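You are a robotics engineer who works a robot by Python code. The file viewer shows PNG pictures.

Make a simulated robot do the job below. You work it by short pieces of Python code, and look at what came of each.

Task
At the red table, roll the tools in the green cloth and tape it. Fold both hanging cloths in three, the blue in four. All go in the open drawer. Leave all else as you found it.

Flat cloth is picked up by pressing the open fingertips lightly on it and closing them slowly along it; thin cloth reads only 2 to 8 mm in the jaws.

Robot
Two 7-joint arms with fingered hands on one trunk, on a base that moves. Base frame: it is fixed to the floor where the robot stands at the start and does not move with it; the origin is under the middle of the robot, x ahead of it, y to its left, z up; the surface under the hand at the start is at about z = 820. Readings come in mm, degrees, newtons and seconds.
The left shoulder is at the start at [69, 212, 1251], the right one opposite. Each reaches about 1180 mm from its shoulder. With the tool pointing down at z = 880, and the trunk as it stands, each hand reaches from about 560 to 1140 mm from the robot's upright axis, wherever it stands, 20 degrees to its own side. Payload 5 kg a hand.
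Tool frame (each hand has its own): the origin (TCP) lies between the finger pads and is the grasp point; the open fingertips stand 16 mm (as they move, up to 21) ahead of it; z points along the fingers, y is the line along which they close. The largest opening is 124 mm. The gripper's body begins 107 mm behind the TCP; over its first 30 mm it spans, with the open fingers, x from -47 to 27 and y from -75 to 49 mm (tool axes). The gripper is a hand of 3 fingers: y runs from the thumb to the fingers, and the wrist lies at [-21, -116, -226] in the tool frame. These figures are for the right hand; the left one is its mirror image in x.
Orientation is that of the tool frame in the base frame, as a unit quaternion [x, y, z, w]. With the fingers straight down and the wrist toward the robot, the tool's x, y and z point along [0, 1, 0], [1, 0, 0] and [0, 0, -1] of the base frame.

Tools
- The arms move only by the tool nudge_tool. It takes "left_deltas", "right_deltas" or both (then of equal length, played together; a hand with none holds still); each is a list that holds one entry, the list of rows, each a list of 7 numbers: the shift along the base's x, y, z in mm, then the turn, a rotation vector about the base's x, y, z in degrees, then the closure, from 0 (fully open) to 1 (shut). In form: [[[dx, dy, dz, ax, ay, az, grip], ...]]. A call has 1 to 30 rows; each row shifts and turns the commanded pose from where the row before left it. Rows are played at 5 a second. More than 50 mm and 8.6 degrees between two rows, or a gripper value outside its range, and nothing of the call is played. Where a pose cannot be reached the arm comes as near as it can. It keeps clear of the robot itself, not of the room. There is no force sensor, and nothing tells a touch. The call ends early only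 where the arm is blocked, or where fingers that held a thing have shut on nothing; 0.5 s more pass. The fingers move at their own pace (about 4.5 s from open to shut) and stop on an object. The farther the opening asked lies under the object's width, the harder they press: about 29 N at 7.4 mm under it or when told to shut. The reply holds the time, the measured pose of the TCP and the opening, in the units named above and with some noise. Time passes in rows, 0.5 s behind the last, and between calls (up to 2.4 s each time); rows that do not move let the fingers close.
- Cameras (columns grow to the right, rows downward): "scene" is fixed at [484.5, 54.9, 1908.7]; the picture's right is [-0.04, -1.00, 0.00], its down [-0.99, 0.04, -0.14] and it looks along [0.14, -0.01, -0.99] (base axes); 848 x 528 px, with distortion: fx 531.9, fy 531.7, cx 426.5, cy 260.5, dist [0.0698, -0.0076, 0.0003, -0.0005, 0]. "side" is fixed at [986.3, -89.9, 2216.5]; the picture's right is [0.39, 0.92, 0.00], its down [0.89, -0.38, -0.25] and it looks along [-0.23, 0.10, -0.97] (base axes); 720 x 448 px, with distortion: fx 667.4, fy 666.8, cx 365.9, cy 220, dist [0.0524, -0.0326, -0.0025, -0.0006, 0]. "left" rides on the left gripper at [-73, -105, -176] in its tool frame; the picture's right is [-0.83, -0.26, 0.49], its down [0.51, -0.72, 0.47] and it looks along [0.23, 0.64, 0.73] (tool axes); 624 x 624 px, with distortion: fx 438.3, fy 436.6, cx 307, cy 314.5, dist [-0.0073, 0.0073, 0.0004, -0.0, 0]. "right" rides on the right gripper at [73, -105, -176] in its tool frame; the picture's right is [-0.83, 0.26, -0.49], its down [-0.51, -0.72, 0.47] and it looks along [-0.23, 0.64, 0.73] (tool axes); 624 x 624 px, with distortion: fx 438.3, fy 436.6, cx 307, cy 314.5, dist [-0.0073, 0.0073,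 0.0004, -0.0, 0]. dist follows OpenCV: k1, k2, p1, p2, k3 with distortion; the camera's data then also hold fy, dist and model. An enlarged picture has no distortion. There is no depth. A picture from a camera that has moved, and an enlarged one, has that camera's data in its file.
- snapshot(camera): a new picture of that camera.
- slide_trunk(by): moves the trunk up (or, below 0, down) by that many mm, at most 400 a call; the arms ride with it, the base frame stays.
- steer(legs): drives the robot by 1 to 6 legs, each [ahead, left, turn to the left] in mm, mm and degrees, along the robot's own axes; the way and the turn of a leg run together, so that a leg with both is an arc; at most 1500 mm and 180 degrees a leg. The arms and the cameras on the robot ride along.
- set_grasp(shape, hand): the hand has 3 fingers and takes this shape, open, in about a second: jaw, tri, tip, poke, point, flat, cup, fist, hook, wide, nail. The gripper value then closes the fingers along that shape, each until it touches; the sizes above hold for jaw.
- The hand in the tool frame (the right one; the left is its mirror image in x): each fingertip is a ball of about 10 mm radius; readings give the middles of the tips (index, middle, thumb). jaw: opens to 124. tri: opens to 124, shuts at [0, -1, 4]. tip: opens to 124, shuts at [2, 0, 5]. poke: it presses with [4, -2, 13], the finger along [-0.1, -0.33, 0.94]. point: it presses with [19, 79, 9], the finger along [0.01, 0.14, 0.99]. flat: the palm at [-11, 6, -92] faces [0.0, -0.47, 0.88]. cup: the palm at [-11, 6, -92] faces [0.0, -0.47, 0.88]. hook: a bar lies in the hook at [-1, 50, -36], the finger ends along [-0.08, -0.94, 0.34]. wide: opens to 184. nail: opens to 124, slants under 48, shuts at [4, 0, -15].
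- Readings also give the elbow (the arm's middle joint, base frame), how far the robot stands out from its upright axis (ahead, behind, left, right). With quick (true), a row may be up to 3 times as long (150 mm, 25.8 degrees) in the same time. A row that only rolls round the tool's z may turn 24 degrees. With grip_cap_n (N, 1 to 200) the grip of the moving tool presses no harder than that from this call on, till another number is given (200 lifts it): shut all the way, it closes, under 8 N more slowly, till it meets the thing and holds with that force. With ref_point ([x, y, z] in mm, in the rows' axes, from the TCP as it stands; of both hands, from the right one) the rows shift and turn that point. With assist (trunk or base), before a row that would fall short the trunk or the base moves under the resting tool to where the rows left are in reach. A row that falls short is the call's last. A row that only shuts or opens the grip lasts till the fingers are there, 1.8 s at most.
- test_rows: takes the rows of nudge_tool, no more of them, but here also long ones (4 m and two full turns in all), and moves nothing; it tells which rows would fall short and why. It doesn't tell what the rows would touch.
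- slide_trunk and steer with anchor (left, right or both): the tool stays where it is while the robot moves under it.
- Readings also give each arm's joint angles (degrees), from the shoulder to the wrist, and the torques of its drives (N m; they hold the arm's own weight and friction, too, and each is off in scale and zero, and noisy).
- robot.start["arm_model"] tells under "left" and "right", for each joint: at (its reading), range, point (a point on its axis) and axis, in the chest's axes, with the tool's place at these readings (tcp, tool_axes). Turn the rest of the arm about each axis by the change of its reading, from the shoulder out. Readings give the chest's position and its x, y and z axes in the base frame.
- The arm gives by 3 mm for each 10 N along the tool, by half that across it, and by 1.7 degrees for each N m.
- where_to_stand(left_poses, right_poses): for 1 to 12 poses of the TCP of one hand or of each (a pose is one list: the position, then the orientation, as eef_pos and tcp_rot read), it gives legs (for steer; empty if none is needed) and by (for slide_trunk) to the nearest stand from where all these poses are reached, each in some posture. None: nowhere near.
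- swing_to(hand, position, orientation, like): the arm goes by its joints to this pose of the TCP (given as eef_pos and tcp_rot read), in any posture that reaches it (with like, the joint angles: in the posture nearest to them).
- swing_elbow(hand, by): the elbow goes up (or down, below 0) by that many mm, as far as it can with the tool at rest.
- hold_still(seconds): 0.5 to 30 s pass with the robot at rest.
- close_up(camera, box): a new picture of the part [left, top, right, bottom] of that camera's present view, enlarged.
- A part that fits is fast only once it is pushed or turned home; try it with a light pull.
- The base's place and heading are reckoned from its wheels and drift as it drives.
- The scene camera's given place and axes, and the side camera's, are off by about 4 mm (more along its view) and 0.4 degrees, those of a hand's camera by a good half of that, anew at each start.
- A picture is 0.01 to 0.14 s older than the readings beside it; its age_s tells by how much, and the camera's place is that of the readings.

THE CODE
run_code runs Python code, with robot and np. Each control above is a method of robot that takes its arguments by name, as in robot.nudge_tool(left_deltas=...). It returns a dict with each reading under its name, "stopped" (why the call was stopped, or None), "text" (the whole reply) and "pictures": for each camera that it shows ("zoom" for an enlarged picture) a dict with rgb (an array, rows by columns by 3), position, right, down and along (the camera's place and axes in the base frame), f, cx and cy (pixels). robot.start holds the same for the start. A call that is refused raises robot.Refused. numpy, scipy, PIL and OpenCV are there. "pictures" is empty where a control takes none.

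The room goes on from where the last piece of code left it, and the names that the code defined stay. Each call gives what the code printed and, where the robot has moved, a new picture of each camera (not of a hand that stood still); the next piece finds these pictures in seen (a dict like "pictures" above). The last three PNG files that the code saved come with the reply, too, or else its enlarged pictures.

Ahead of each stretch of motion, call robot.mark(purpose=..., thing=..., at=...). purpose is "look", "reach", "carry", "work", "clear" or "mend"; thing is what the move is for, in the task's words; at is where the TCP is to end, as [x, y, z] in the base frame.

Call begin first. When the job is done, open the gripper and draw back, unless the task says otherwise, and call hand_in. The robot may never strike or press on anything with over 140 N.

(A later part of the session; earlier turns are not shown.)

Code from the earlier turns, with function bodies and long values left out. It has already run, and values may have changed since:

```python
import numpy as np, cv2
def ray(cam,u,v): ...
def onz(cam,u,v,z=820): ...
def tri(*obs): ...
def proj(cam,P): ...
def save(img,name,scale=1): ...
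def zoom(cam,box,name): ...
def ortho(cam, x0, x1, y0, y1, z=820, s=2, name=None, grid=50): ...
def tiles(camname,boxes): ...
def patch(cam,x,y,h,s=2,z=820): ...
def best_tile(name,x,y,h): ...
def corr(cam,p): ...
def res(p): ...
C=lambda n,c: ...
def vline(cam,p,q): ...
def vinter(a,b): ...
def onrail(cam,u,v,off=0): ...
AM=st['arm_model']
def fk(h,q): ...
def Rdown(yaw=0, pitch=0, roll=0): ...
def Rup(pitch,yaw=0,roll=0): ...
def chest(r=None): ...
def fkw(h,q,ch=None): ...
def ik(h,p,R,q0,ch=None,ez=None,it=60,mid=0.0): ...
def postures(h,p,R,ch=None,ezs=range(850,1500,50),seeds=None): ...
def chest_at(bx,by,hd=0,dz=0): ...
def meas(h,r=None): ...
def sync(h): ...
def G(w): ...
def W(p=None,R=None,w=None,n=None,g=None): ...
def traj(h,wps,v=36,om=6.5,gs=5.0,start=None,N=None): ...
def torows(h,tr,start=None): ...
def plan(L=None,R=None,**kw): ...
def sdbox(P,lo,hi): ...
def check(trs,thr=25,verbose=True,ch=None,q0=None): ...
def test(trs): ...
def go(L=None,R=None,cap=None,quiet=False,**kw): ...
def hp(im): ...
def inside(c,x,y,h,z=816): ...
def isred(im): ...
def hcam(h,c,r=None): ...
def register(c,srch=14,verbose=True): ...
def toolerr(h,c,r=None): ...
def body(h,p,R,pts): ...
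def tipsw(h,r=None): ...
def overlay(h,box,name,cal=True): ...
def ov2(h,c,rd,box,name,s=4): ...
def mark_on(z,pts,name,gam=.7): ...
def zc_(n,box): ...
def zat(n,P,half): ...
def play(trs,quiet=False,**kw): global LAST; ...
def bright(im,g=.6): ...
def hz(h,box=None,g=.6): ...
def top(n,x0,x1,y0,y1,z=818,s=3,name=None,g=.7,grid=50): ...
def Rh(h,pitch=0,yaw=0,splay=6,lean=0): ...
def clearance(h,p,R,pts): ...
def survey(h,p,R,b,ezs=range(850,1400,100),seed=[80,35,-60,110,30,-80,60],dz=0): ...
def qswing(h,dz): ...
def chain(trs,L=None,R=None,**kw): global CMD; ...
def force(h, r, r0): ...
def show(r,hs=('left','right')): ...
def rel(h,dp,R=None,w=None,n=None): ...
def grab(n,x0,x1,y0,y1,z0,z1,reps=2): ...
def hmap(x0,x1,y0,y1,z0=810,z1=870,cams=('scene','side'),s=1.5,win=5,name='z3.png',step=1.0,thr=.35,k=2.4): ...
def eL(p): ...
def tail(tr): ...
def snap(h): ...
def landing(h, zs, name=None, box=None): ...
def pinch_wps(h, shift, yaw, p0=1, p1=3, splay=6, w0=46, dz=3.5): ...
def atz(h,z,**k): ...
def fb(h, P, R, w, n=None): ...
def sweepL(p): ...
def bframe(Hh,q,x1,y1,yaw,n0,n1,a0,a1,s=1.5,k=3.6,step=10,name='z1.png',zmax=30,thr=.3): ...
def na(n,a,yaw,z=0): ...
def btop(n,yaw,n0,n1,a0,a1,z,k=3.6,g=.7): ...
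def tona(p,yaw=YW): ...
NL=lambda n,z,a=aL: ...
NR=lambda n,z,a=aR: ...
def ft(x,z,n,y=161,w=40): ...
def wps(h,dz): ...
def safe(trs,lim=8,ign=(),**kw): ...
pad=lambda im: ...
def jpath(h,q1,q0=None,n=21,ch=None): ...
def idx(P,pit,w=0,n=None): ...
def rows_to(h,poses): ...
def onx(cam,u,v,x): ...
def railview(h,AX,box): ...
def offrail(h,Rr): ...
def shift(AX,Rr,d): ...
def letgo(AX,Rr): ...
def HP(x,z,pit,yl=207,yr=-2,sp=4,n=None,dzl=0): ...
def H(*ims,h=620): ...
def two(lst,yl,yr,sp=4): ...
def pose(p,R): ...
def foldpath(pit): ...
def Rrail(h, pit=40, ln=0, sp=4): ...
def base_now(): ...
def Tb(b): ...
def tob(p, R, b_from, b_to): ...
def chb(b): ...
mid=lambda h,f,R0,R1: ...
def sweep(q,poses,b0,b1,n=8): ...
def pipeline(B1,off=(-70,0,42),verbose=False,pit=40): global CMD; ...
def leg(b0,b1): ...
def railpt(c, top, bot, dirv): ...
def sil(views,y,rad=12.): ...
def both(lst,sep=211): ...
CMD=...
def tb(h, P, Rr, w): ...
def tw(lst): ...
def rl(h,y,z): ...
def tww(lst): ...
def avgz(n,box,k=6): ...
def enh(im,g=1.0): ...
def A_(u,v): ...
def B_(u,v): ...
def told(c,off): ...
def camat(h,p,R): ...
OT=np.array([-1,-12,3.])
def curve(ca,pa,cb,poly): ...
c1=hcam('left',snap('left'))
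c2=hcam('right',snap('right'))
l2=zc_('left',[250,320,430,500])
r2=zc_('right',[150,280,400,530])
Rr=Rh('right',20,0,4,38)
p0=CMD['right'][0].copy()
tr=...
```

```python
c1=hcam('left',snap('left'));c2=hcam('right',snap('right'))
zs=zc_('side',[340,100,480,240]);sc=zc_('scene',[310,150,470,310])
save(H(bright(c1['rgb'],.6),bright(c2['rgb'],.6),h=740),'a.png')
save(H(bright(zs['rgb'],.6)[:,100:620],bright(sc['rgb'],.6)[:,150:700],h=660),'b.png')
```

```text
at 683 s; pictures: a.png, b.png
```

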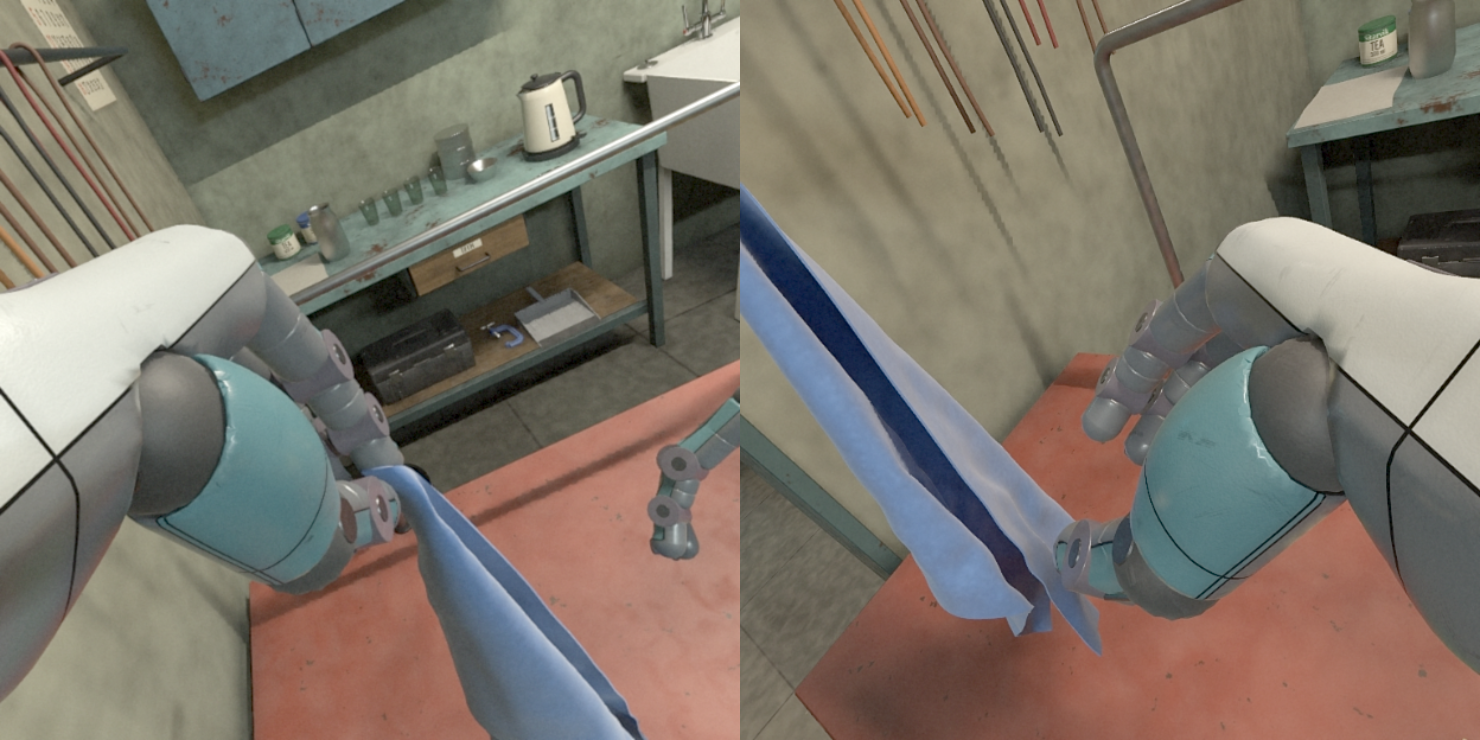

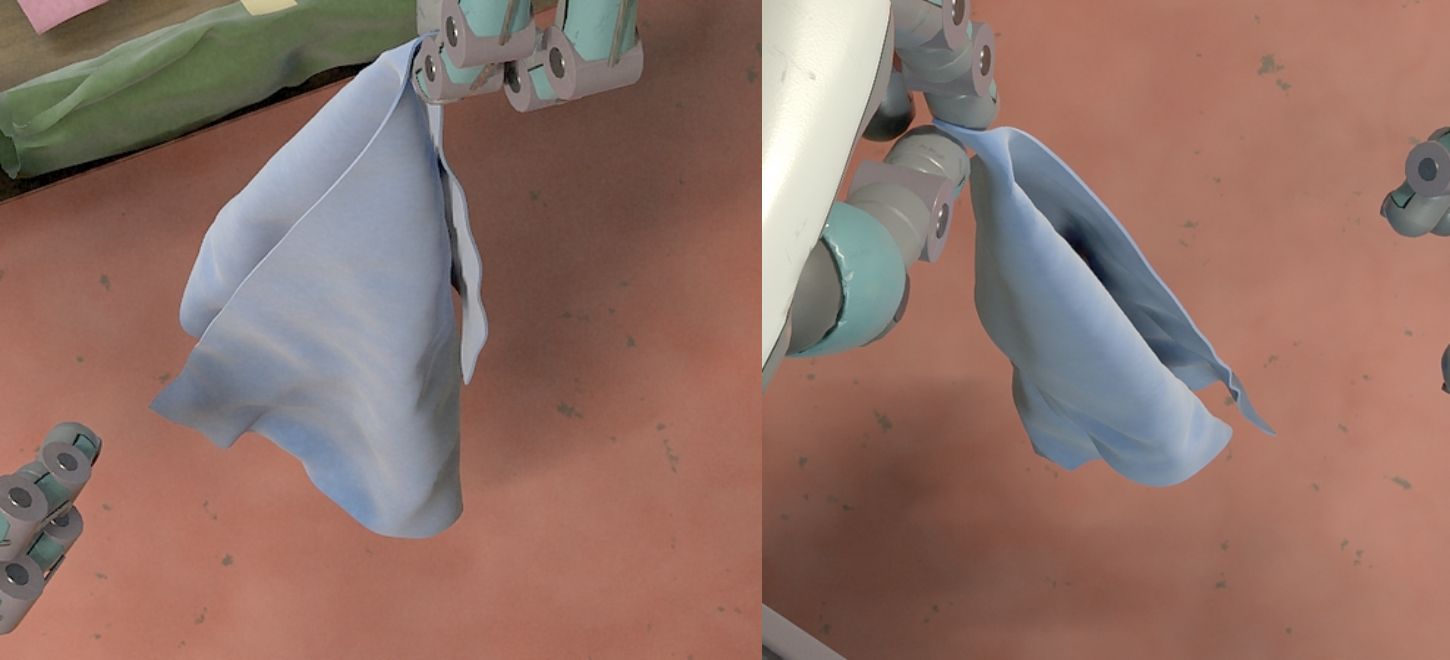

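```python
ks=450/660;kc=527/660;k=624/740
S_=lambda u,v:(told(zs,OT),u*ks+100,v*ks)
C_=lambda u,v:(told(sc,OT),(u-762)*kc+150,v*kc)
R_=lambda u,v:(c2,(u-740)*k,v*k)
A0=tri(S_(437,33),C_(935,122));print('A',A0)
Cc=tri(S_(150,406),C_(1275,433));print('C',Cc,tri(S_(150,406),R_(1102,655)),np.linalg.norm(Cc[0]-A0[0]))
for a in ((1018,635),(1050,630),(1033,607)):
    print(a,[ (b,tri(R_(*a),S_(*b))) for b in ((228,447),)], [(b,tri(R_(*a),C_(*b))) for b in ((1075,470),(1231,430))])
def ray(cam,u,v,A0,ds):
    o=[]
    for z in np.arange(1250,800,-2):
        P=onz(cam,u,v,z);o.append((np.linalg.norm(P-A0),P))
    return [min(o,key=lambda t:abs(t[0]-d))[1].round() for d in ds]
print('B',ray(*S_(467,385),A0[0],(230,250,280,320,350,400)))
r2=zc_('right',[150,400,374,624]);save(bright(r2['rgb'],.55),'a.png',1.4)
```

```text
A (array([ 655.5,  123.3, 1334.1]), [3.4, 3.4])
C (array([623.2,  34.6, 965.3]), [0.0, 0.0]) (array([623.3,  34.1, 963.3]), [0.9, 0.9]) 380.6894009556872
(1018, 635) [((228, 447), (array([631.1,  71.4, 974.2]), [26.8, 26.8]))] [((1075, 470), (array([616.3, 123.8, 934. ]), [1.8, 1.8])), ((1231, 430), (array([ 609.5,   53.2, 1022.6]), [7.0, 7.0]))]
(1050, 630) [((228, 447), (array([636.8,  68.7, 958.5]), [16.4, 16.4]))] [((1075, 470), (array([628.6, 125.6, 899.3]), [9.4, 9.4])), ((1231, 430), (array([618.8,  53.3, 997.3]), [1.6, 1.6]))]
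(1033, 607) [((228, 447), (array([641.5,  66.6, 987. ]), [19.5, 19.5]))] [((1075, 470), (array([626.6, 121.7, 938.9]), [12.8, 12.8])), ((1231, 430), (array([ 617.7,   52.8, 1023.4]), [1.2, 1.2]))]
Traceback (most recent call last):
  File "code360", line 14, in <module>
    print('B',ray(*S_(467,385),A0[0],(230,250,280,320,350,400)))
              ~~~^^^^^^^^^^^^^^^^^^^^^^^^^^^^^^^^^^^^^^^^^^^^^^
  File "code360", line 12, in ray
    P=onz(cam,u,v,z);o.append((np.linalg.norm(P-A0),P))
  File "code2", line 13, in onz
    o,d=ray(cam,u,v); return o+d*(z-o[2])/d[2]
        ~~~^^^^^^^^^
TypeError: ray() missing 2 required positional arguments: 'A0' and 'ds'
at 683 s; pictures: none, as the robot has not moved
```

```python
import linecache,re
src=''.join(linecache.getlines('code2'))
m=re.search(r'def ray\(.*?(?=\ndef )',src,re.S);print(m.group(0))
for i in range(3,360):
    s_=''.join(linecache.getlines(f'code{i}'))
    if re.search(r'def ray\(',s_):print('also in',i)
exec(m.group(0))
def along(cam,u,v,A0,ds):
    o=[]
    for z in np.arange(1250,800,-2):
        P=onz(cam,u,v,z);o.append((np.linalg.norm(P-A0),P))
    return [min(o,key=lambda t:abs(t[0]-d))[1].round() for d in ds]
print(tri(S_(150,406),C_(1275,433)))
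print('B',along(*S_(467,385),A0[0],(230,250,280,320,350,400)))
r2=zc_('right',[150,400,374,624]);save(bright(r2['rgb'],.55),'a.png',1.4)
```

```text
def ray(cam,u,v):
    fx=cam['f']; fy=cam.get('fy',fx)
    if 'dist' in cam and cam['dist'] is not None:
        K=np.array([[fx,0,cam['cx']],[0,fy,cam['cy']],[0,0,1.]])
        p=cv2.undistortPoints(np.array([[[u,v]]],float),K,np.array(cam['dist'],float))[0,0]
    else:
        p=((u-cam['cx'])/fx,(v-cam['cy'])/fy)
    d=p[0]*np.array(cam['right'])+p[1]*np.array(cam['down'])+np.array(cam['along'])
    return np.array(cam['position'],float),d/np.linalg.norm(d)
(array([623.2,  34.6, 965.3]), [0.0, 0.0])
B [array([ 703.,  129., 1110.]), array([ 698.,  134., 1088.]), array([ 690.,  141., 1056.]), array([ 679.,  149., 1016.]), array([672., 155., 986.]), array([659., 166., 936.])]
at 685 s; pictures: a.png
```

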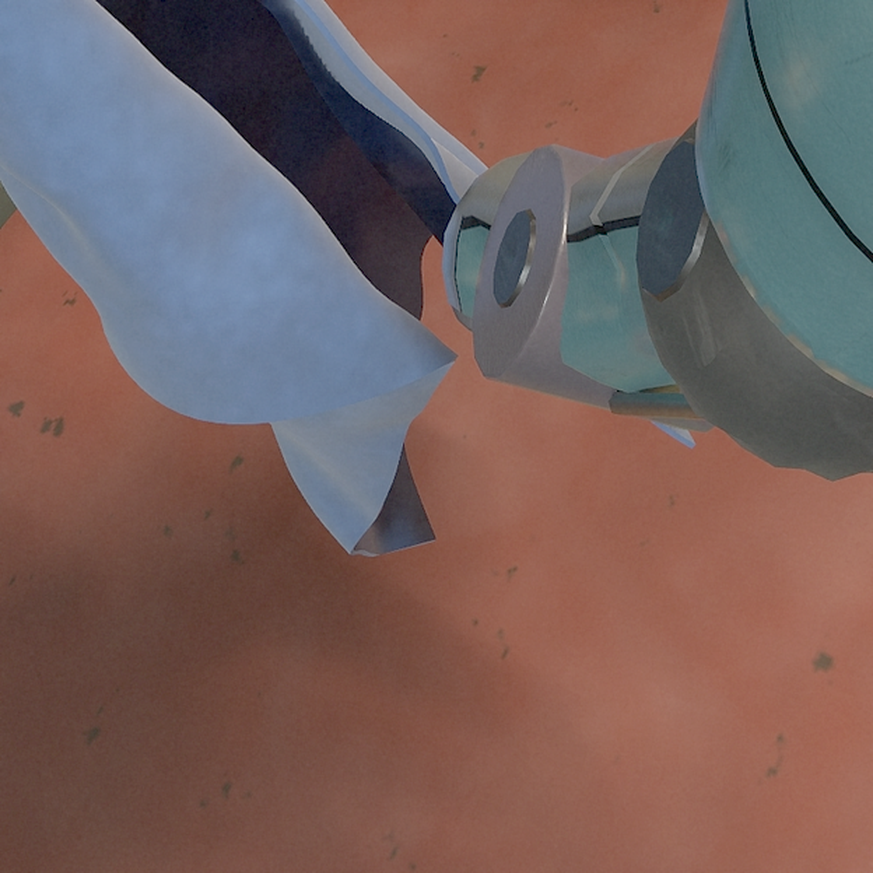

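```python
zs=zc_('side',[350,160,430,225]);sc=zc_('scene',[390,195,460,255]);r2=zc_('right',[220,430,400,610])
save(H(bright(zs['rgb'],.6),bright(sc['rgb'],.6),h=450),'a.png');save(bright(r2['rgb'],.55),'b.png')
print(zs['rgb'].shape,sc['rgb'].shape)
```

```text
(450, 720, 3) (527, 848, 3)
at 687 s; pictures: a.png, b.png
```

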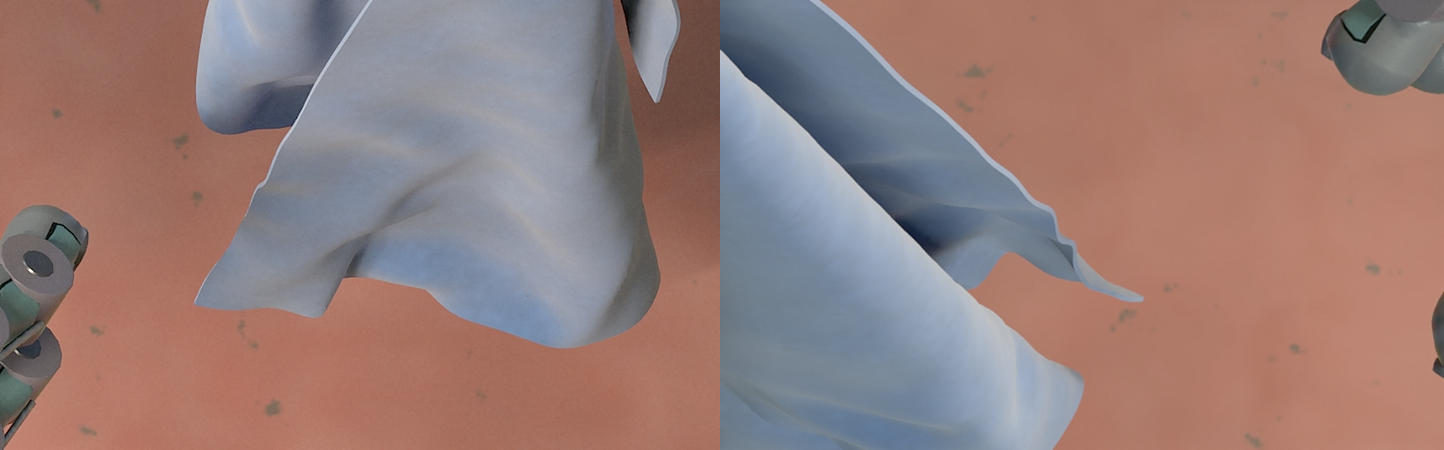

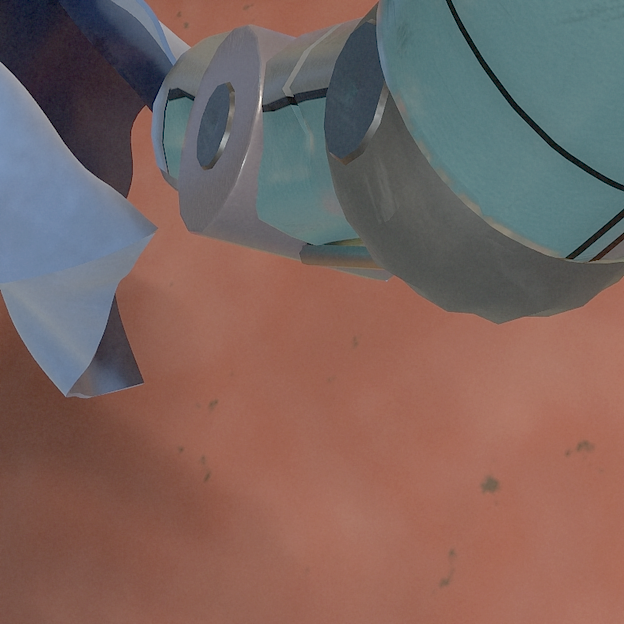

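```python
kc=527/450
st,ct=told(zs,OT),told(sc,OT)
cv_=lambda pts:[((u-720)*kc,v*kc) for u,v in pts]
print('C',tri((st,196,302),(ct,(1143-720)*kc,299*kc)))
up=cv_([(1143,299),(1100,280),(1078,258),(1072,243),(1058,235),(1052,210),(1000,165),(900,80),(820,0)])
lo=cv_([(1143,299),(1125,300),(1085,283),(1060,278),(1030,262),(1008,253),(985,283)])
for a in ((222,260),(245,220),(260,187),(280,148),(320,75)):print('up',curve(st,a,ct,up))
for a in ((235,309),(275,308),(320,316),(346,278)):print('lo',curve(st,a,ct,lo))
T=tipsw('right');print(T)
print(tri((st,52,238),(ct,(1372-720)*kc,60*kc)))
```

```text
C (array([659.8,  30.2, 965.2]), [0.2, 0.2])
up (array([658.7,  38.7, 992.7]), [0.0, 0.0])
up (array([ 659. ,   45.3, 1023.5]), [0.0, 0.0])
up (array([ 659.2,   49.4, 1049.1]), [0.0, 0.0])
up (array([ 660.8,   53.8, 1082.5]), [0.1, 0.1])
up (array([ 660.8,   64. , 1129.6]), [0.0, 0.0])
lo (array([664.1,  40.6, 957.6]), [0.0, 0.0])
lo (array([668. ,  51.1, 956.8]), [0.1, 0.1])
lo (array([674.2,  62.5, 952.6]), [0.0, 0.0])
lo (array([667.4,  70.4, 957.6]), [2.8, 2.8])
[[ 675.06621123  -15.51969916 1134.35128754]
 [ 678.81591849  -28.26573344 1116.30999309]
 [ 619.69150932  -33.85608783 1125.08849968]]
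(array([ 674.7,  -14.1, 1133.8]), [0.4, 0.4])
at 687 s; pictures: none, as the robot has not moved
```

```python
Rr=Rh('right',0,-10,0,75)
Pk=np.array([663.5,47,974]);p=Pk-Rr@np.array([4,0,4.5])
print(p,Rr.round(2))
robot.mark(purpose='reach',thing='blue cloth: second corner',at=p.round().tolist())
tr=plan(R=[W([652,-32,1040],Rh('right',2,-2,2,68),w=36),W(p-55*Rr[:,2],Rr,w=34),W(p,Rr,w=30,n=4)],v=24)
safe(tr,lim=20,thr=70)
r=play(tr,grip_cap_n=12)
zs=zc_('side',[350,160,430,225]);sc=zc_('scene',[390,195,460,255]);r2=zc_('right',[190,310,390,510])
save(H(bright(zs['rgb'],.6),bright(sc['rgb'],.6),h=450),'a.png');save(bright(r2['rgb'],.55),'b.png')
```

```text
[662.56543551  41.6998214  971.3009824 ] [[ 0.04  0.98  0.17]
 [ 0.25 -0.17  0.95]
 [ 0.97  0.   -0.26]]
right N 11 near: {'disp': (43, 'wrist', 10), 'tape': (57, 'wrist', 10)} unreach [] elbow [ 106. -252.  853.] q [ 34.  31.  -4. 112.  73. -44.  46.]
arm-arm (289, 'fing', 'fing', 0)
right t 690.2 p [662.3  42.3 970.5] err [-0.3  0.6 -0.8] rerr [-0.1  0.1  0.2] w 30.4 elbow [ 106. -252.  853.]
    q [34, 32, -4, 112, 73, -44, 46] tips [[8.7, 24.0, 4.9], [-15.1, 25.0, 4.9], [0.3, -26.0, 4.8]] tq [19.63, 21.03, 8.65, 17.04, 0.86, 1.76, 0.06]
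at 690 s; pictures: scene, right, side, a.png, b.png
```

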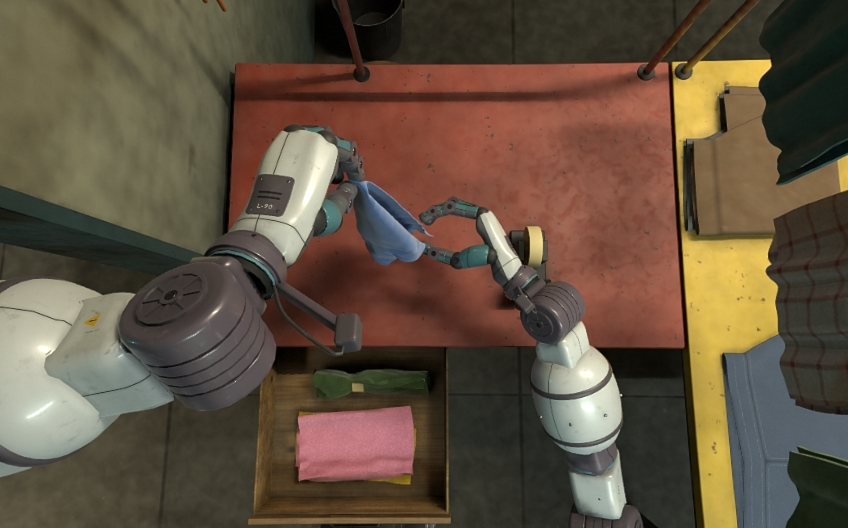

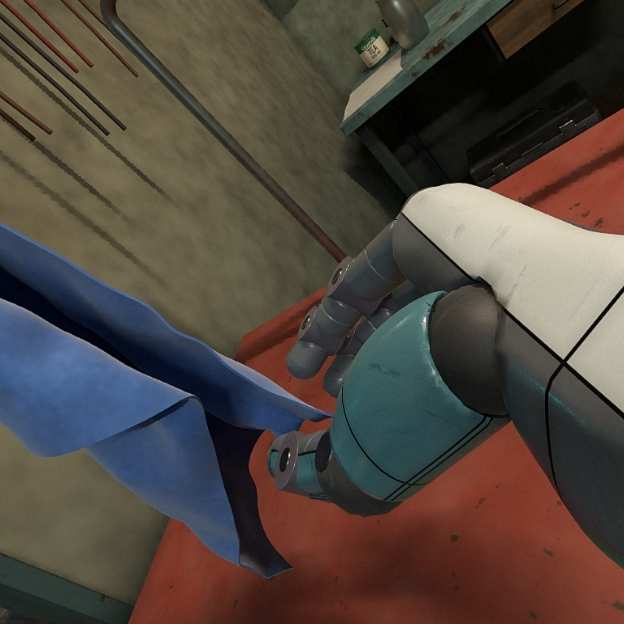

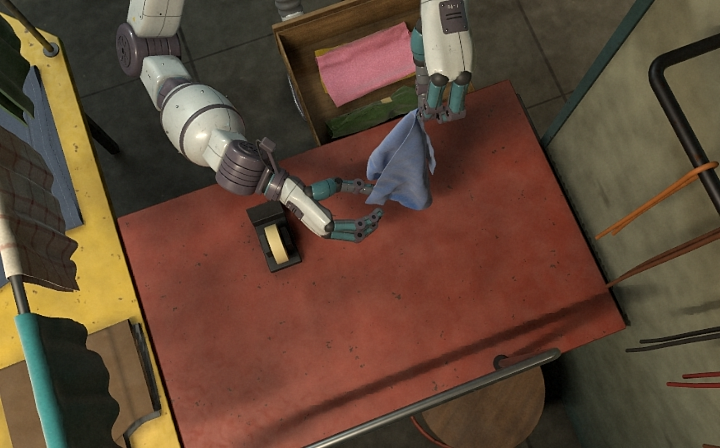

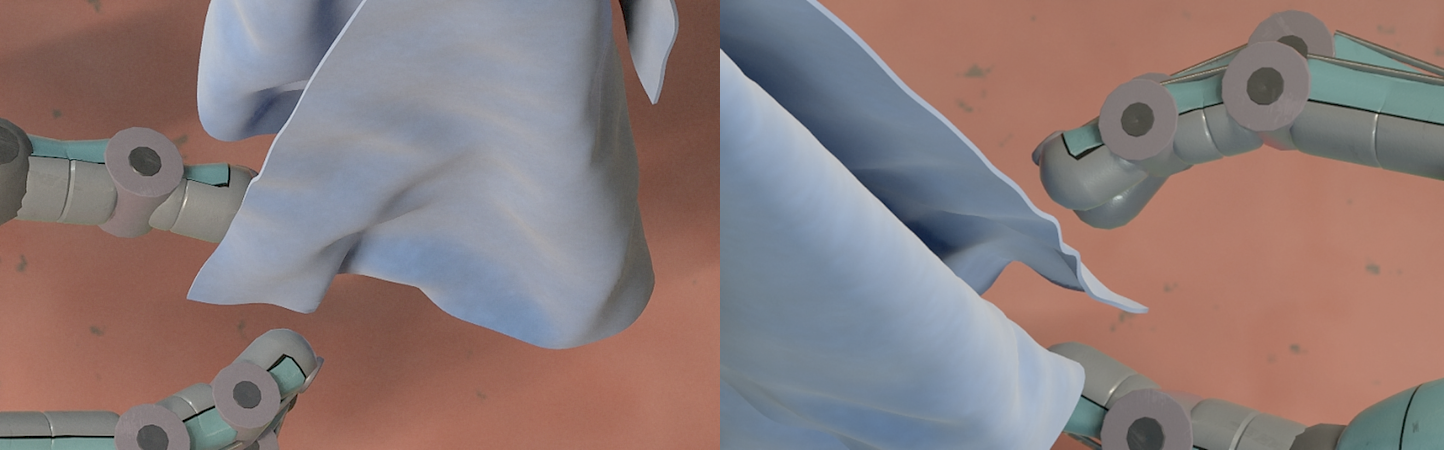

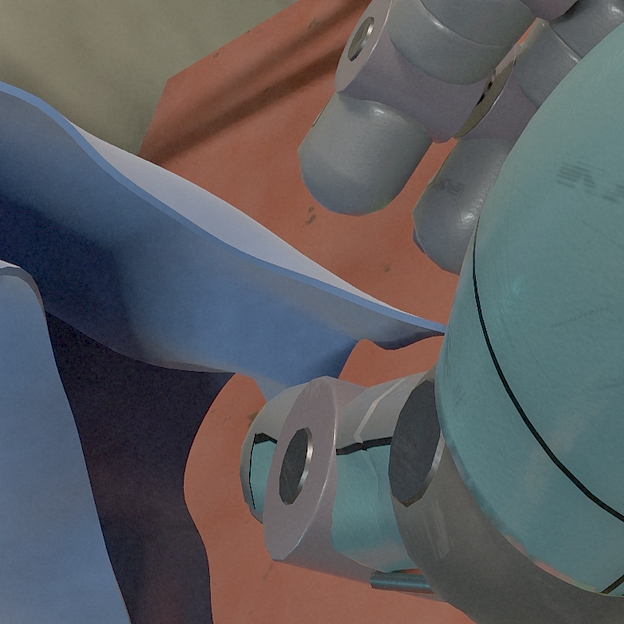

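```python
tr=plan(R=[W(p+[-2,0,0],Rr,w=0,n=6),W(n=2)])
r=play(tr,grip_cap_n=12)
r2=zc_('right',[190,310,390,510]);save(bright(r2['rgb'],.55),'b.png')
for b in ((-53,206,0),(-150,206,0),(-200,206,0),(-150,120,15),(-150,60,25)):
    print(b)
    for y,z in ((130,835),(270,960),(130,1100)):
        print('  L',y,z,survey('left',[450,y,z],Rh('left',0,55,0,15),b,ezs=range(950,1400,150),seed=[100,45,-90,125,30,-65,130]))
        print('  R',y,z,survey('right',[825,y,z],Rh('right',0,75,0,10),b,ezs=range(850,1200,150),seed=[80,25,-55,80,55,-65,-10]))
```

```text
right t 694.1 p [660.   41.5 970.6] err [-0.6 -0.2 -0.7] rerr [-0.1  0.1  0.2] w 4.7 elbow [ 104. -253.  853.]
    q [34, 32, -4, 112, 73, -44, 46] tips [[8.5, 8.8, 3.9], [-16.1, 9.2, 2.8], [0.3, -8.4, 2.6]] tq [19.89, 19.83, 8.28, 16.21, 0.91, 1.86, 0.0]
(-53, 206, 0)
Traceback (most recent call last):
  File "code365", line 7, in <module>
    print('  L',y,z,survey('left',[450,y,z],Rh('left',0,55,0,15),b,ezs=range(950,1400,150),seed=[100,45,-90,125,30,-65,130]))
                    ~~~~~~^^^^^^^^^^^^^^^^^^^^^^^^^^^^^^^^^^^^^^^^^^^^^^^^^^^^^^^^^^^^^^^^^^^^^^^^^^^^^^^^^^^^^^^^^^^^^^^^^^
  File "code33", line 9, in survey
    ch=chest_at(*b,dz=dz);out=[]
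  File "code12", line 6, in chest_at
    c,Rc=chest(st);c=c-np.array([-3.3,.5,0]);Rz=Rot.from_euler('z',hd+.2,degrees=True).as_matrix()
         ~~~~~^^^^
  File "code11", line 5, in chest
    return np.array(r['chest position'],float),np.array(r['chest axes'],float).T
                    ~^^^^^^^^^^^^^^^^^^
KeyError: 'chest position'
at 694 s; pictures: scene, right, side, b.png
```

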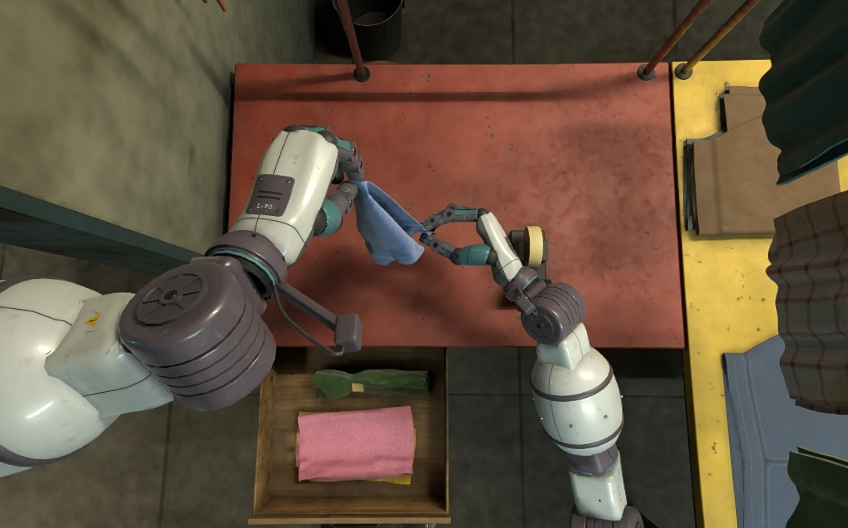

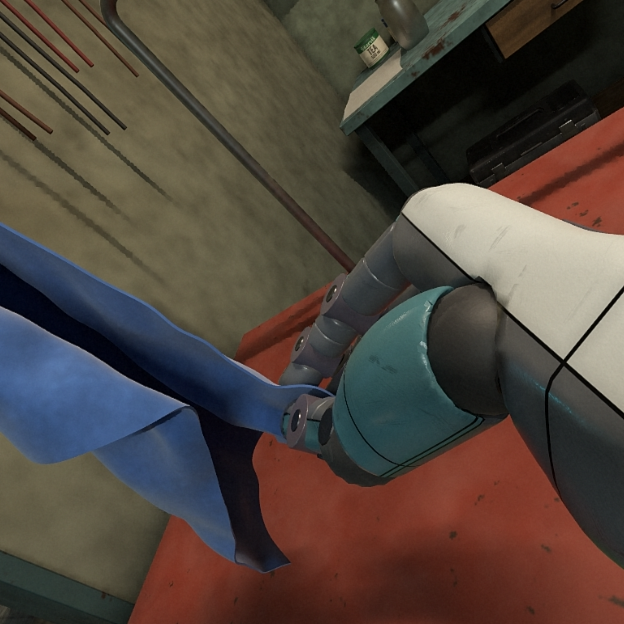

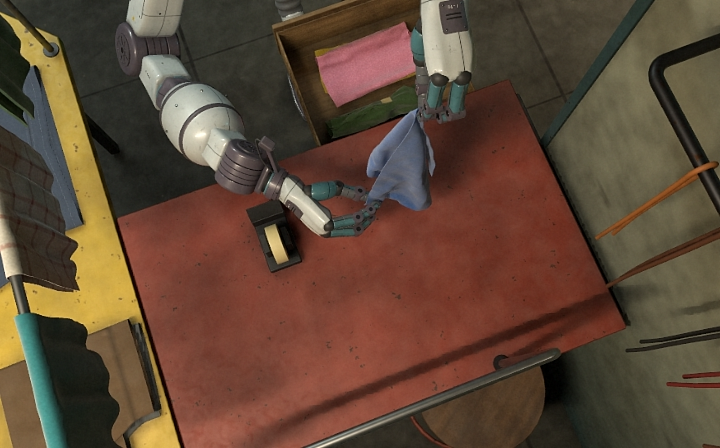

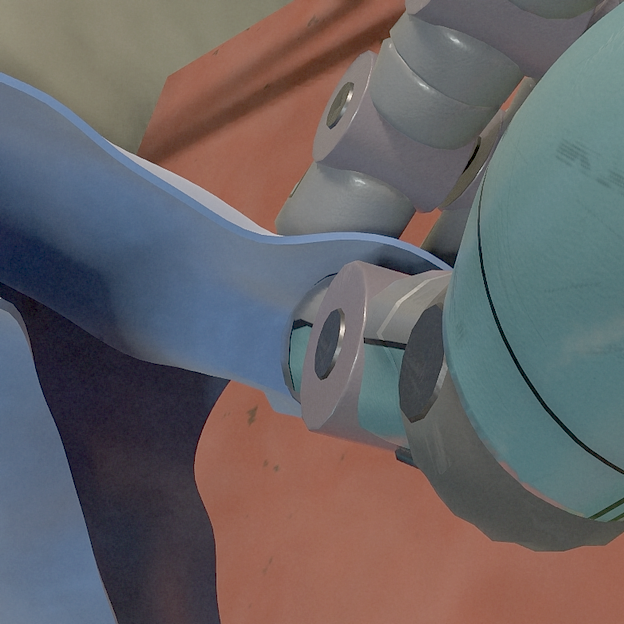

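```python
st=robot.start
import types,dis,builtins
used={}
def gl(co):
    s={i.argval for i in dis.get_instructions(co) if i.opname=='LOAD_GLOBAL'}
    for c_ in co.co_consts:
        if isinstance(c_,types.CodeType):s|=gl(c_)
    return s
for n,f in list(globals().items()):
    if isinstance(f,types.FunctionType) and f.__code__.co_filename.startswith('code'):
        for g_ in gl(f.__code__):
            if not hasattr(builtins,g_) and g_ in globals() and not callable(globals()[g_]) and not isinstance(globals()[g_],types.ModuleType):used.setdefault(g_,[]).append(n)
print({k:v[:3] for k,v in used.items()})
for b in ((-53,206,0),(-150,206,0),(-200,206,0),(-150,120,15),(-150,60,25)):
    print(b)
    for y,z in ((130,835),(270,960),(130,1100)):
        print('  L',y,z,survey('left',[450,y,z],Rh('left',0,55,0,15),b,ezs=range(950,1400,150),seed=[100,45,-90,125,30,-65,130]))
        print('  R',y,z,survey('right',[825,y,z],Rh('right',0,75,0,10),b,ezs=range(850,1200,150),seed=[80,25,-55,80,55,-65,-10]))
```

```text
{'robot': ['zoom', 'tiles', 'test'], 'T': ['best_tile'], 'ob': ['res'], 'sig': ['res'], 'names': ['res'], 'free': ['res'], 'CAL': ['C'], 'a': ['onrail'], 'b': ['onrail'], 'AM': ['fk', 'ik'], 'LAST': ['chest', 'meas', 'check'], 'st': ['chest_at'], 'CMD': ['sync', 'show', 'traj'], 'OFF': ['check', 'clearance'], 'RT': ['check', 'clearance'], 'ROOM': ['check', 'clearance'], 'MOUNT': ['hcam'], 'REF': ['register'], 'ZT': ['register', 'hmap', 'bframe'], 'SC': ['zat', 'top', 'grab'], 'SD': ['zat', 'top', 'grab'], 'pl': ['tail'], 'c2': ['R_'], 'k': ['R_'], 'YW': ['NL', 'NR'], 'OFFL': ['NL'], 'Rt': ['ft'], 'B0': ['pipeline'], 'PR': ['pipeline'], 'PL': ['pipeline'], 'sa': ['A_'], 'za': ['A_'], 'zb': ['B_'], 'OT': ['S_', 'C_'], 'zs': ['S_'], 'ks': ['S_'], 'kc': ['C_', 'cv_'],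 'sc': ['C_']}
(-53, 206, 0)
  L 130 835 []
  R 130 835 [([422, -83, 1000], -89, {}), ([458, -173, 1150], -61, {})]
  L 270 960 [([445, 638, 1250], -113, {})]
  R 270 960 [([481, -95, 1150], -71, {})]
  L 130 1100 []
  R 130 1100 [([469, -141, 1150], -94, {})]
(-150, 206, 0)
  L 130 835 [([366, 518, 1100], -113, {}), ([399, 466, 1250], -96, {})]
  R 130 835 []
  L 270 960 [([338, 656, 1250], -107, {})]
  R 270 960 []
  L 130 1100 []
  R 130 1100 []
(-200, 206, 0)
  L 130 835 [([315, 520, 1100], -109, {}), ([348, 473, 1250], -93, {})]
  R 130 835 []
  L 270 960 [([288, 656, 1250], -104, {})]
  R 270 960 []
  L 130 1100 []
  R 130 1100 []
(-150, 120, 15)
  L 130 835 [([284, 519, 1100], -107, {}), ([326, 474, 1250], -92, {})]
  R 130 835 [([441, -127, 1150], -65, {})]
  L 270 960 [([207, 643, 1100], -114, {}), ([234, 648, 1250], -100, {})]
  R 270 960 [([442, -21, 1150], -79, {})]
  L 130 1100 []
  R 130 1100 [([443, -29, 1152], -106, {})]
(-150, 60, 25)
  L 130 835 [([145, 476, 950], -112, {}), ([220, 509, 1100], -102, {}), ([267, 471, 1250], -88, {})]
  R 130 835 [([466, -191, 1150], -60, {})]
  L 270 960 [([134, 617, 1100], -108, {}), ([160, 626, 1250], -94, {})]
  R 270 960 [([475, -86, 1150], -73, {})]
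  L 130 1100 [([246, 514, 1254], -115, {})]
  R 130 1100 [([472, -149, 1150], -95, {})]
at 694 s; pictures: none, as the robot has not moved
```

```python
def bestq(h,p,R,b,ezs,seed):
    ch=chest_at(*b);o=[]
    for ez in ezs:
        q,ep,er,pts=ik(h,np.array(p,float),R,seed,ch,ez,it=40)
        if ep<1 and er<.5:
            rg=np.array(AM[h]['range']);mg=np.minimum(q-rg[:,0],rg[:,1]-q);cl=clearance(h,np.array(p,float),R,pts);cl.pop('table',None)
            o.append((round(min(mg.min(),min(cl.values(),default=45))),int(mg.argmin()),int(pts[3,2])))
    return max(o) if o else (-1,-1,-1)
for b in ((-110,206,0),(-150,206,0),(-150,140,0),(-120,140,12),(-160,140,12),(-160,80,20),(-200,80,20)):
    print(b)
    for (yl,pl_,ll) in ((30,12,12),(15,10,15)):
        print('  L',yl,[bestq('left',[450,y,z],Rh('left',pl_,yl,0,ll),b,(1150,1300),[100,45,-90,125,30,-65,110]) for y,z in((120,1100),(265,950),(130,835))])
    for (yr,pr_,lr) in ((65,0,0),(50,0,0)):
        print('  R',yr,[bestq('right',[817,y,z],Rh('right',pr_,yr,0,lr),b,(950,1050,1150),[80,25,-55,80,55,-65,-10]) for y,z in((120,1100),(265,950),(130,835))])
```

```text
(-110, 206, 0)
  L 30 [(-1, -1, -1), (3, 3, 1299), (7, 6, 1299)]
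  L 15 [(8, 3, 1299), (1, 3, 1299), (16, 3, 1150)]
  R 65 [(29, 5, 1150), (38, 1, 1150), (45, 1, 1149)]
  R 50 [(35, 5, 1150), (41, 1, 1150), (45, 1, 1149)]
(-150, 206, 0)
  L 30 [(0, 5, 1302), (8, 3, 1299), (12, 6, 1299)]
  L 15 [(13, 3, 1299), (6, 3, 1299), (20, 3, 1150)]
  R 65 [(23, 5, 1150), (32, 1, 1150), (40, 3, 1149)]
  R 50 [(32, 5, 1150), (36, 1, 1150), (45, 1, 1149)]
(-150, 140, 0)
  L 30 [(2, 5, 1299), (5, 3, 1299), (13, 6, 1299)]
  L 15 [(8, 3, 1299), (4, 3, 1299), (15, 3, 1149)]
  R 65 [(24, 5, 1150), (24, 1, 1150), (37, 1, 1149)]
  R 50 [(33, 5, 1150), (29, 1, 1150), (41, 1, 1149)]
(-120, 140, 12)
  L 30 [(3, 5, 1299), (7, 3, 1299), (14, 6, 1300)]
  L 15 [(11, 3, 1299), (6, 3, 1299), (18, 3, 1150)]
  R 65 [(32, 5, 1150), (45, 1, 1149), (45, 5, 1050)]
  R 50 [(36, 5, 1150), (45, 1, 1149), (45, 5, 1050)]
(-160, 140, 12)
  L 30 [(7, 5, 1299), (12, 3, 1299), (18, 2, 1299)]
  L 15 [(16, 3, 1299), (11, 3, 1299), (23, 3, 1150)]
  R 65 [(29, 5, 1150), (44, 1, 1150), (45, 5, 1050)]
  R 50 [(35, 5, 1150), (45, 1, 1149), (45, 1, 1149)]
(-160, 80, 20)
  L 30 [(12, 5, 1300), (15, 3, 1299), (22, 5, 1150)]
  L 15 [(17, 3, 1299), (15, 3, 1299), (24, 3, 1150)]
  R 65 [(32, 5, 1150), (45, 1, 1150), (45, 5, 1050)]
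  R 50 [(36, 5, 1150), (45, 1, 1149), (45, 5, 1050)]
(-200, 80, 20)
  L 30 [(16, 5, 1300), (21, 3, 1299), (26, 5, 1150)]
  L 15 [(22, 3, 1299), (21, 3, 1299), (29, 3, 1150)]
  R 65 [(28, 5, 1150), (40, 3, 1150), (44, 3, 1149)]
  R 50 [(34, 5, 1150), (45, 1, 1150), (45, 3, 1149)]
at 694 s; pictures: none, as the robot has not moved
```

```python
b0=base_now();b1=np.array([-200,80,20.])
pL,RL=tob([455,125,1115],Rh('left',12,30,0,12),b1,b0);pR,RR_=tob([805,125,1115],Rh('right',0,65,0,8),b1,b0)
print(pL,pR)
robot.mark(purpose='work',thing='blue cloth: spread it by two corners',at=pR.round().tolist())
tr=plan(L=[W([640,115,1305],Rh('left',14,0,0,12),n=6),W([600,70,1225],Rh('left',13,6,0,12),n=5),W(pL,RL,n=6)],
        R=[W([745,-5,1055],Rh('right',0,8,0,52),n=6),W([850,-60,1110],Rh('right',0,28,0,28),n=5),W(pR,RR_,n=6)],v=30)
print([round(np.linalg.norm(a[0]-b[0])) for a,b in zip(tr['left'],tr['right'])])
qq=check(tr,thr=70)
print(sweep(qq,None,b0,b1),leg(b0,b1))
```

```text
[ 576.27961611   19.06441379 1115.        ] [ 904.11488235 -103.50816965 1115.        ]
[352, 340, 327, 314, 303, 297, 291, 287, 289, 296, 304, 312, 320, 328, 336, 344, 350]
left N 17 near: {} unreach [] elbow [ 475.  492. 1375.] q [131.  13. -97. 118.  52. -91. 120.]
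right N 17 near: {'disp': (58, 'wrist', 0), 'rail': (59, 'fing', 16)} unreach [] elbow [ 441. -214. 1187.] q [103.  28. -36.  46.  75. -88. -34.]
arm-arm (94, 'cam', 'upper', 16)
{} [-167.1557625142242, -100.11450790416113, 20.5]
at 694 s; pictures: none, as the robot has not moved
```

```python
safe(tr,lim=20,thr=50)
r=play(tr,grip_cap_n=12)
l2=zc_('left',[250,320,430,500]);r2=zc_('right',[190,310,390,510])
save(H(bright(l2['rgb'],.5),bright(r2['rgb'],.5),h=624),'a.png')
```

```text
left N 17 near: {} unreach [] elbow [ 475.  492. 1375.] q [131.  13. -97. 118.  52. -91. 120.]
right N 17 near: {} unreach [] elbow [ 441. -214. 1187.] q [103.  28. -36.  46.  75. -88. -34.]
arm-arm (94, 'cam', 'upper', 16)
left t 697.9 p [ 577.    19.3 1113.6] err [ 0.7  0.2 -1.4] rerr [-0.1  0.  -0.1] w 5.2 elbow [ 475.  493. 1373.]
    q [131, 13, -97, 118, 52, -91, 120] tips [[-8.4, 10.2, 4.0], [15.5, 7.3, 3.0], [0.6, -6.7, 0.6]] tq [47.25, 1.71, 13.89, -3.6, -1.03, -0.1, -0.26]
right t 697.9 p [ 903.4 -103.6 1114.2] err [-0.7 -0.1 -0.8] rerr [0.2 0.1 0.1] w 4.2 elbow [ 441. -214. 1185.]
    q [103, 28, -35, 46, 74, -88, -34] tips [[7.9, 9.5, 3.9], [-16.0, 8.4, 3.4], [0.5, -7.5, 2.5]] tq [43.38, 4.47, 8.71, 14.02, 1.27, 1.05, 0.27]
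at 698 s; pictures: scene, right, left, side, a.png
```

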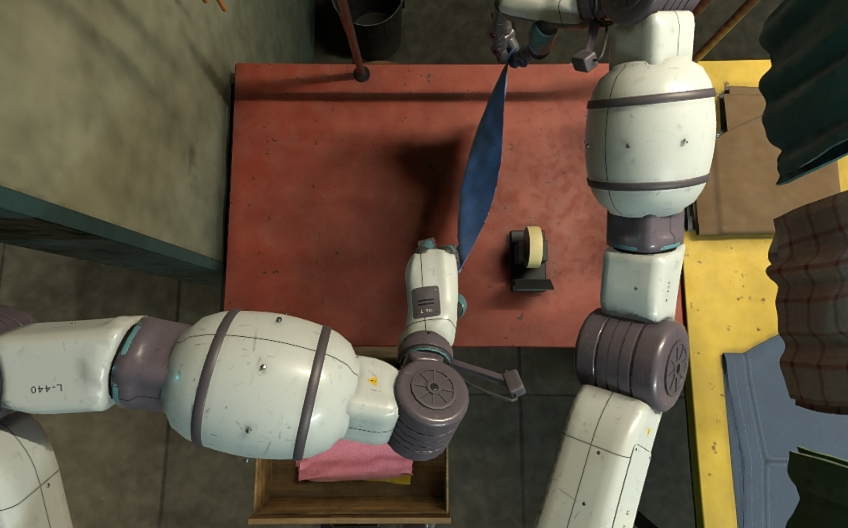

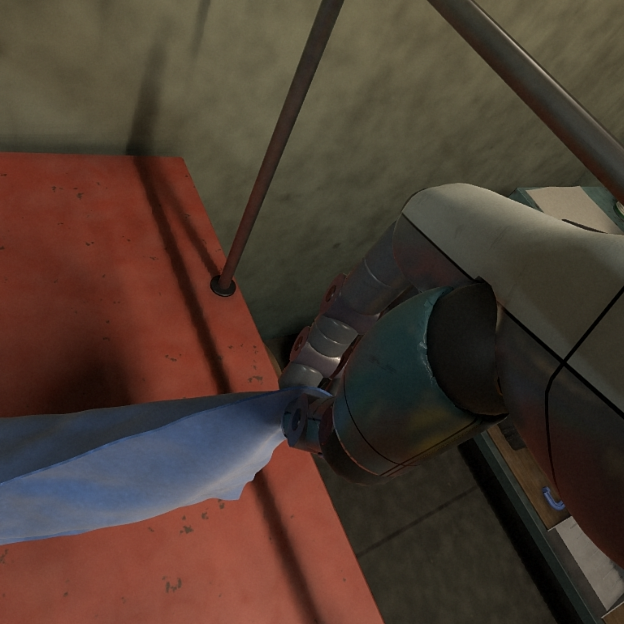

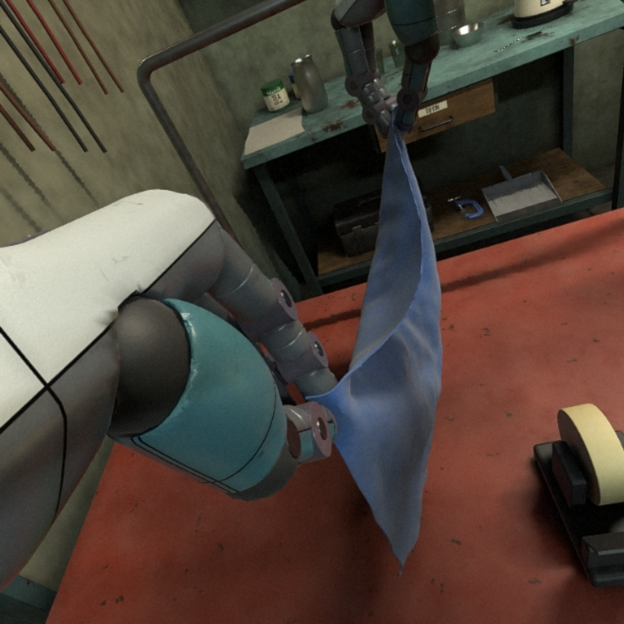

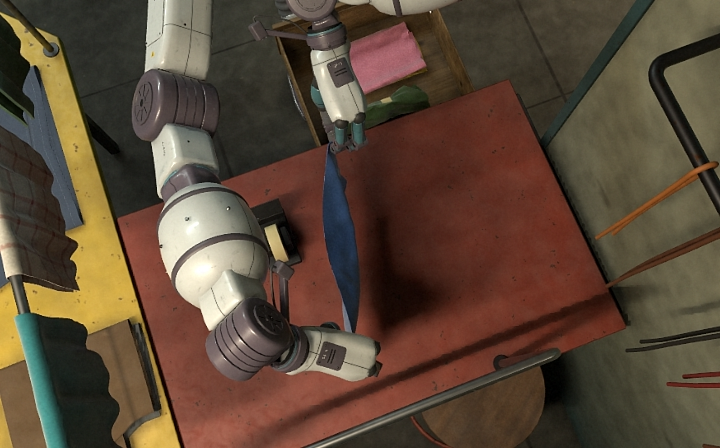

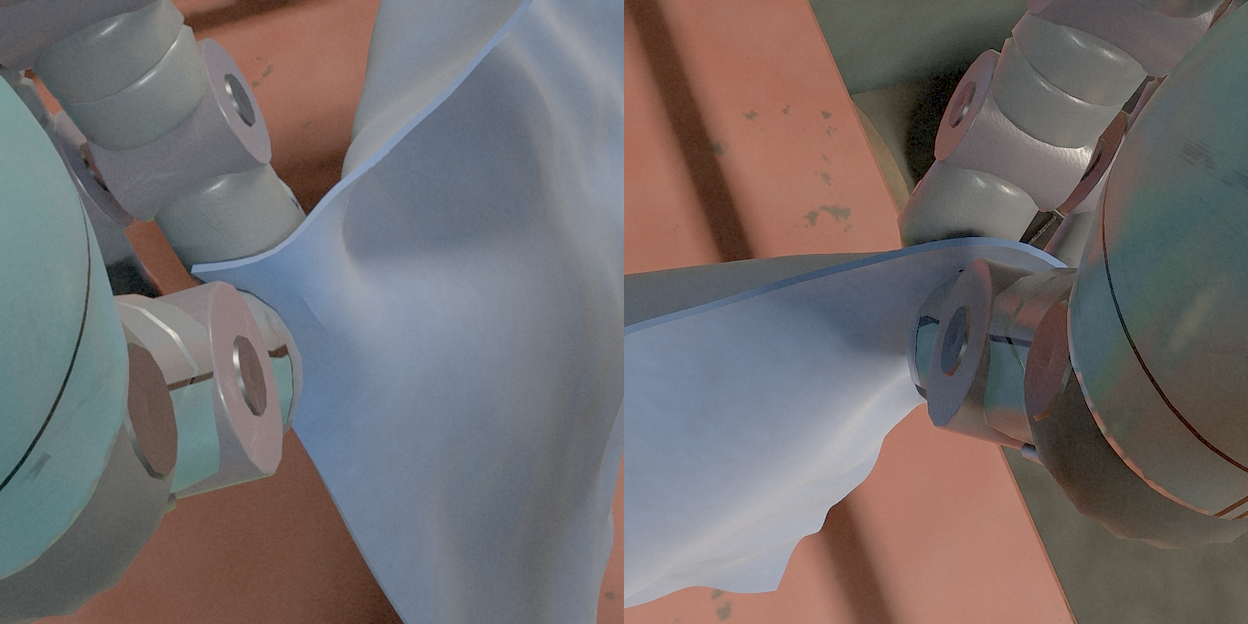

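```python
robot.mark(purpose='carry',thing='blue cloth',at=[805,125,1115])
r=robot.steer(legs=[leg(b0,b1)]);LAST=r;sync('left');sync('right');show(r);print(base_now())
```

```text
left t 700.2 p [ 455.4  130.5 1114.1] err [0. 0. 0.] rerr [0. 0. 0.] w 5.2 elbow [ 191.  537. 1373.]
    q [131, 13, -97, 118, 52, -91, 120] tips [[-8.4, 10.2, 4.0], [15.5, 7.3, 3.0], [0.6, -6.7, 0.6]] tq [47.17, 2.68, 13.58, -4.32, -0.99, -0.09, -0.32]
right t 700.2 p [ 804.6  132.4 1113.8] err [0. 0. 0.] rerr [0. 0. 0.] w 4.2 elbow [ 412. -136. 1184.]
    q [103, 28, -35, 46, 74, -88, -34] tips [[7.8, 8.5, 3.9], [-16.0, 8.4, 3.4], [0.5, -7.5, 2.5]] tq [43.38, 3.85, 8.22, 13.23, 1.27, 0.85, 0.17]
[-198.2   82.7   20.5]
at 700 s; pictures: scene, right, left, side
```

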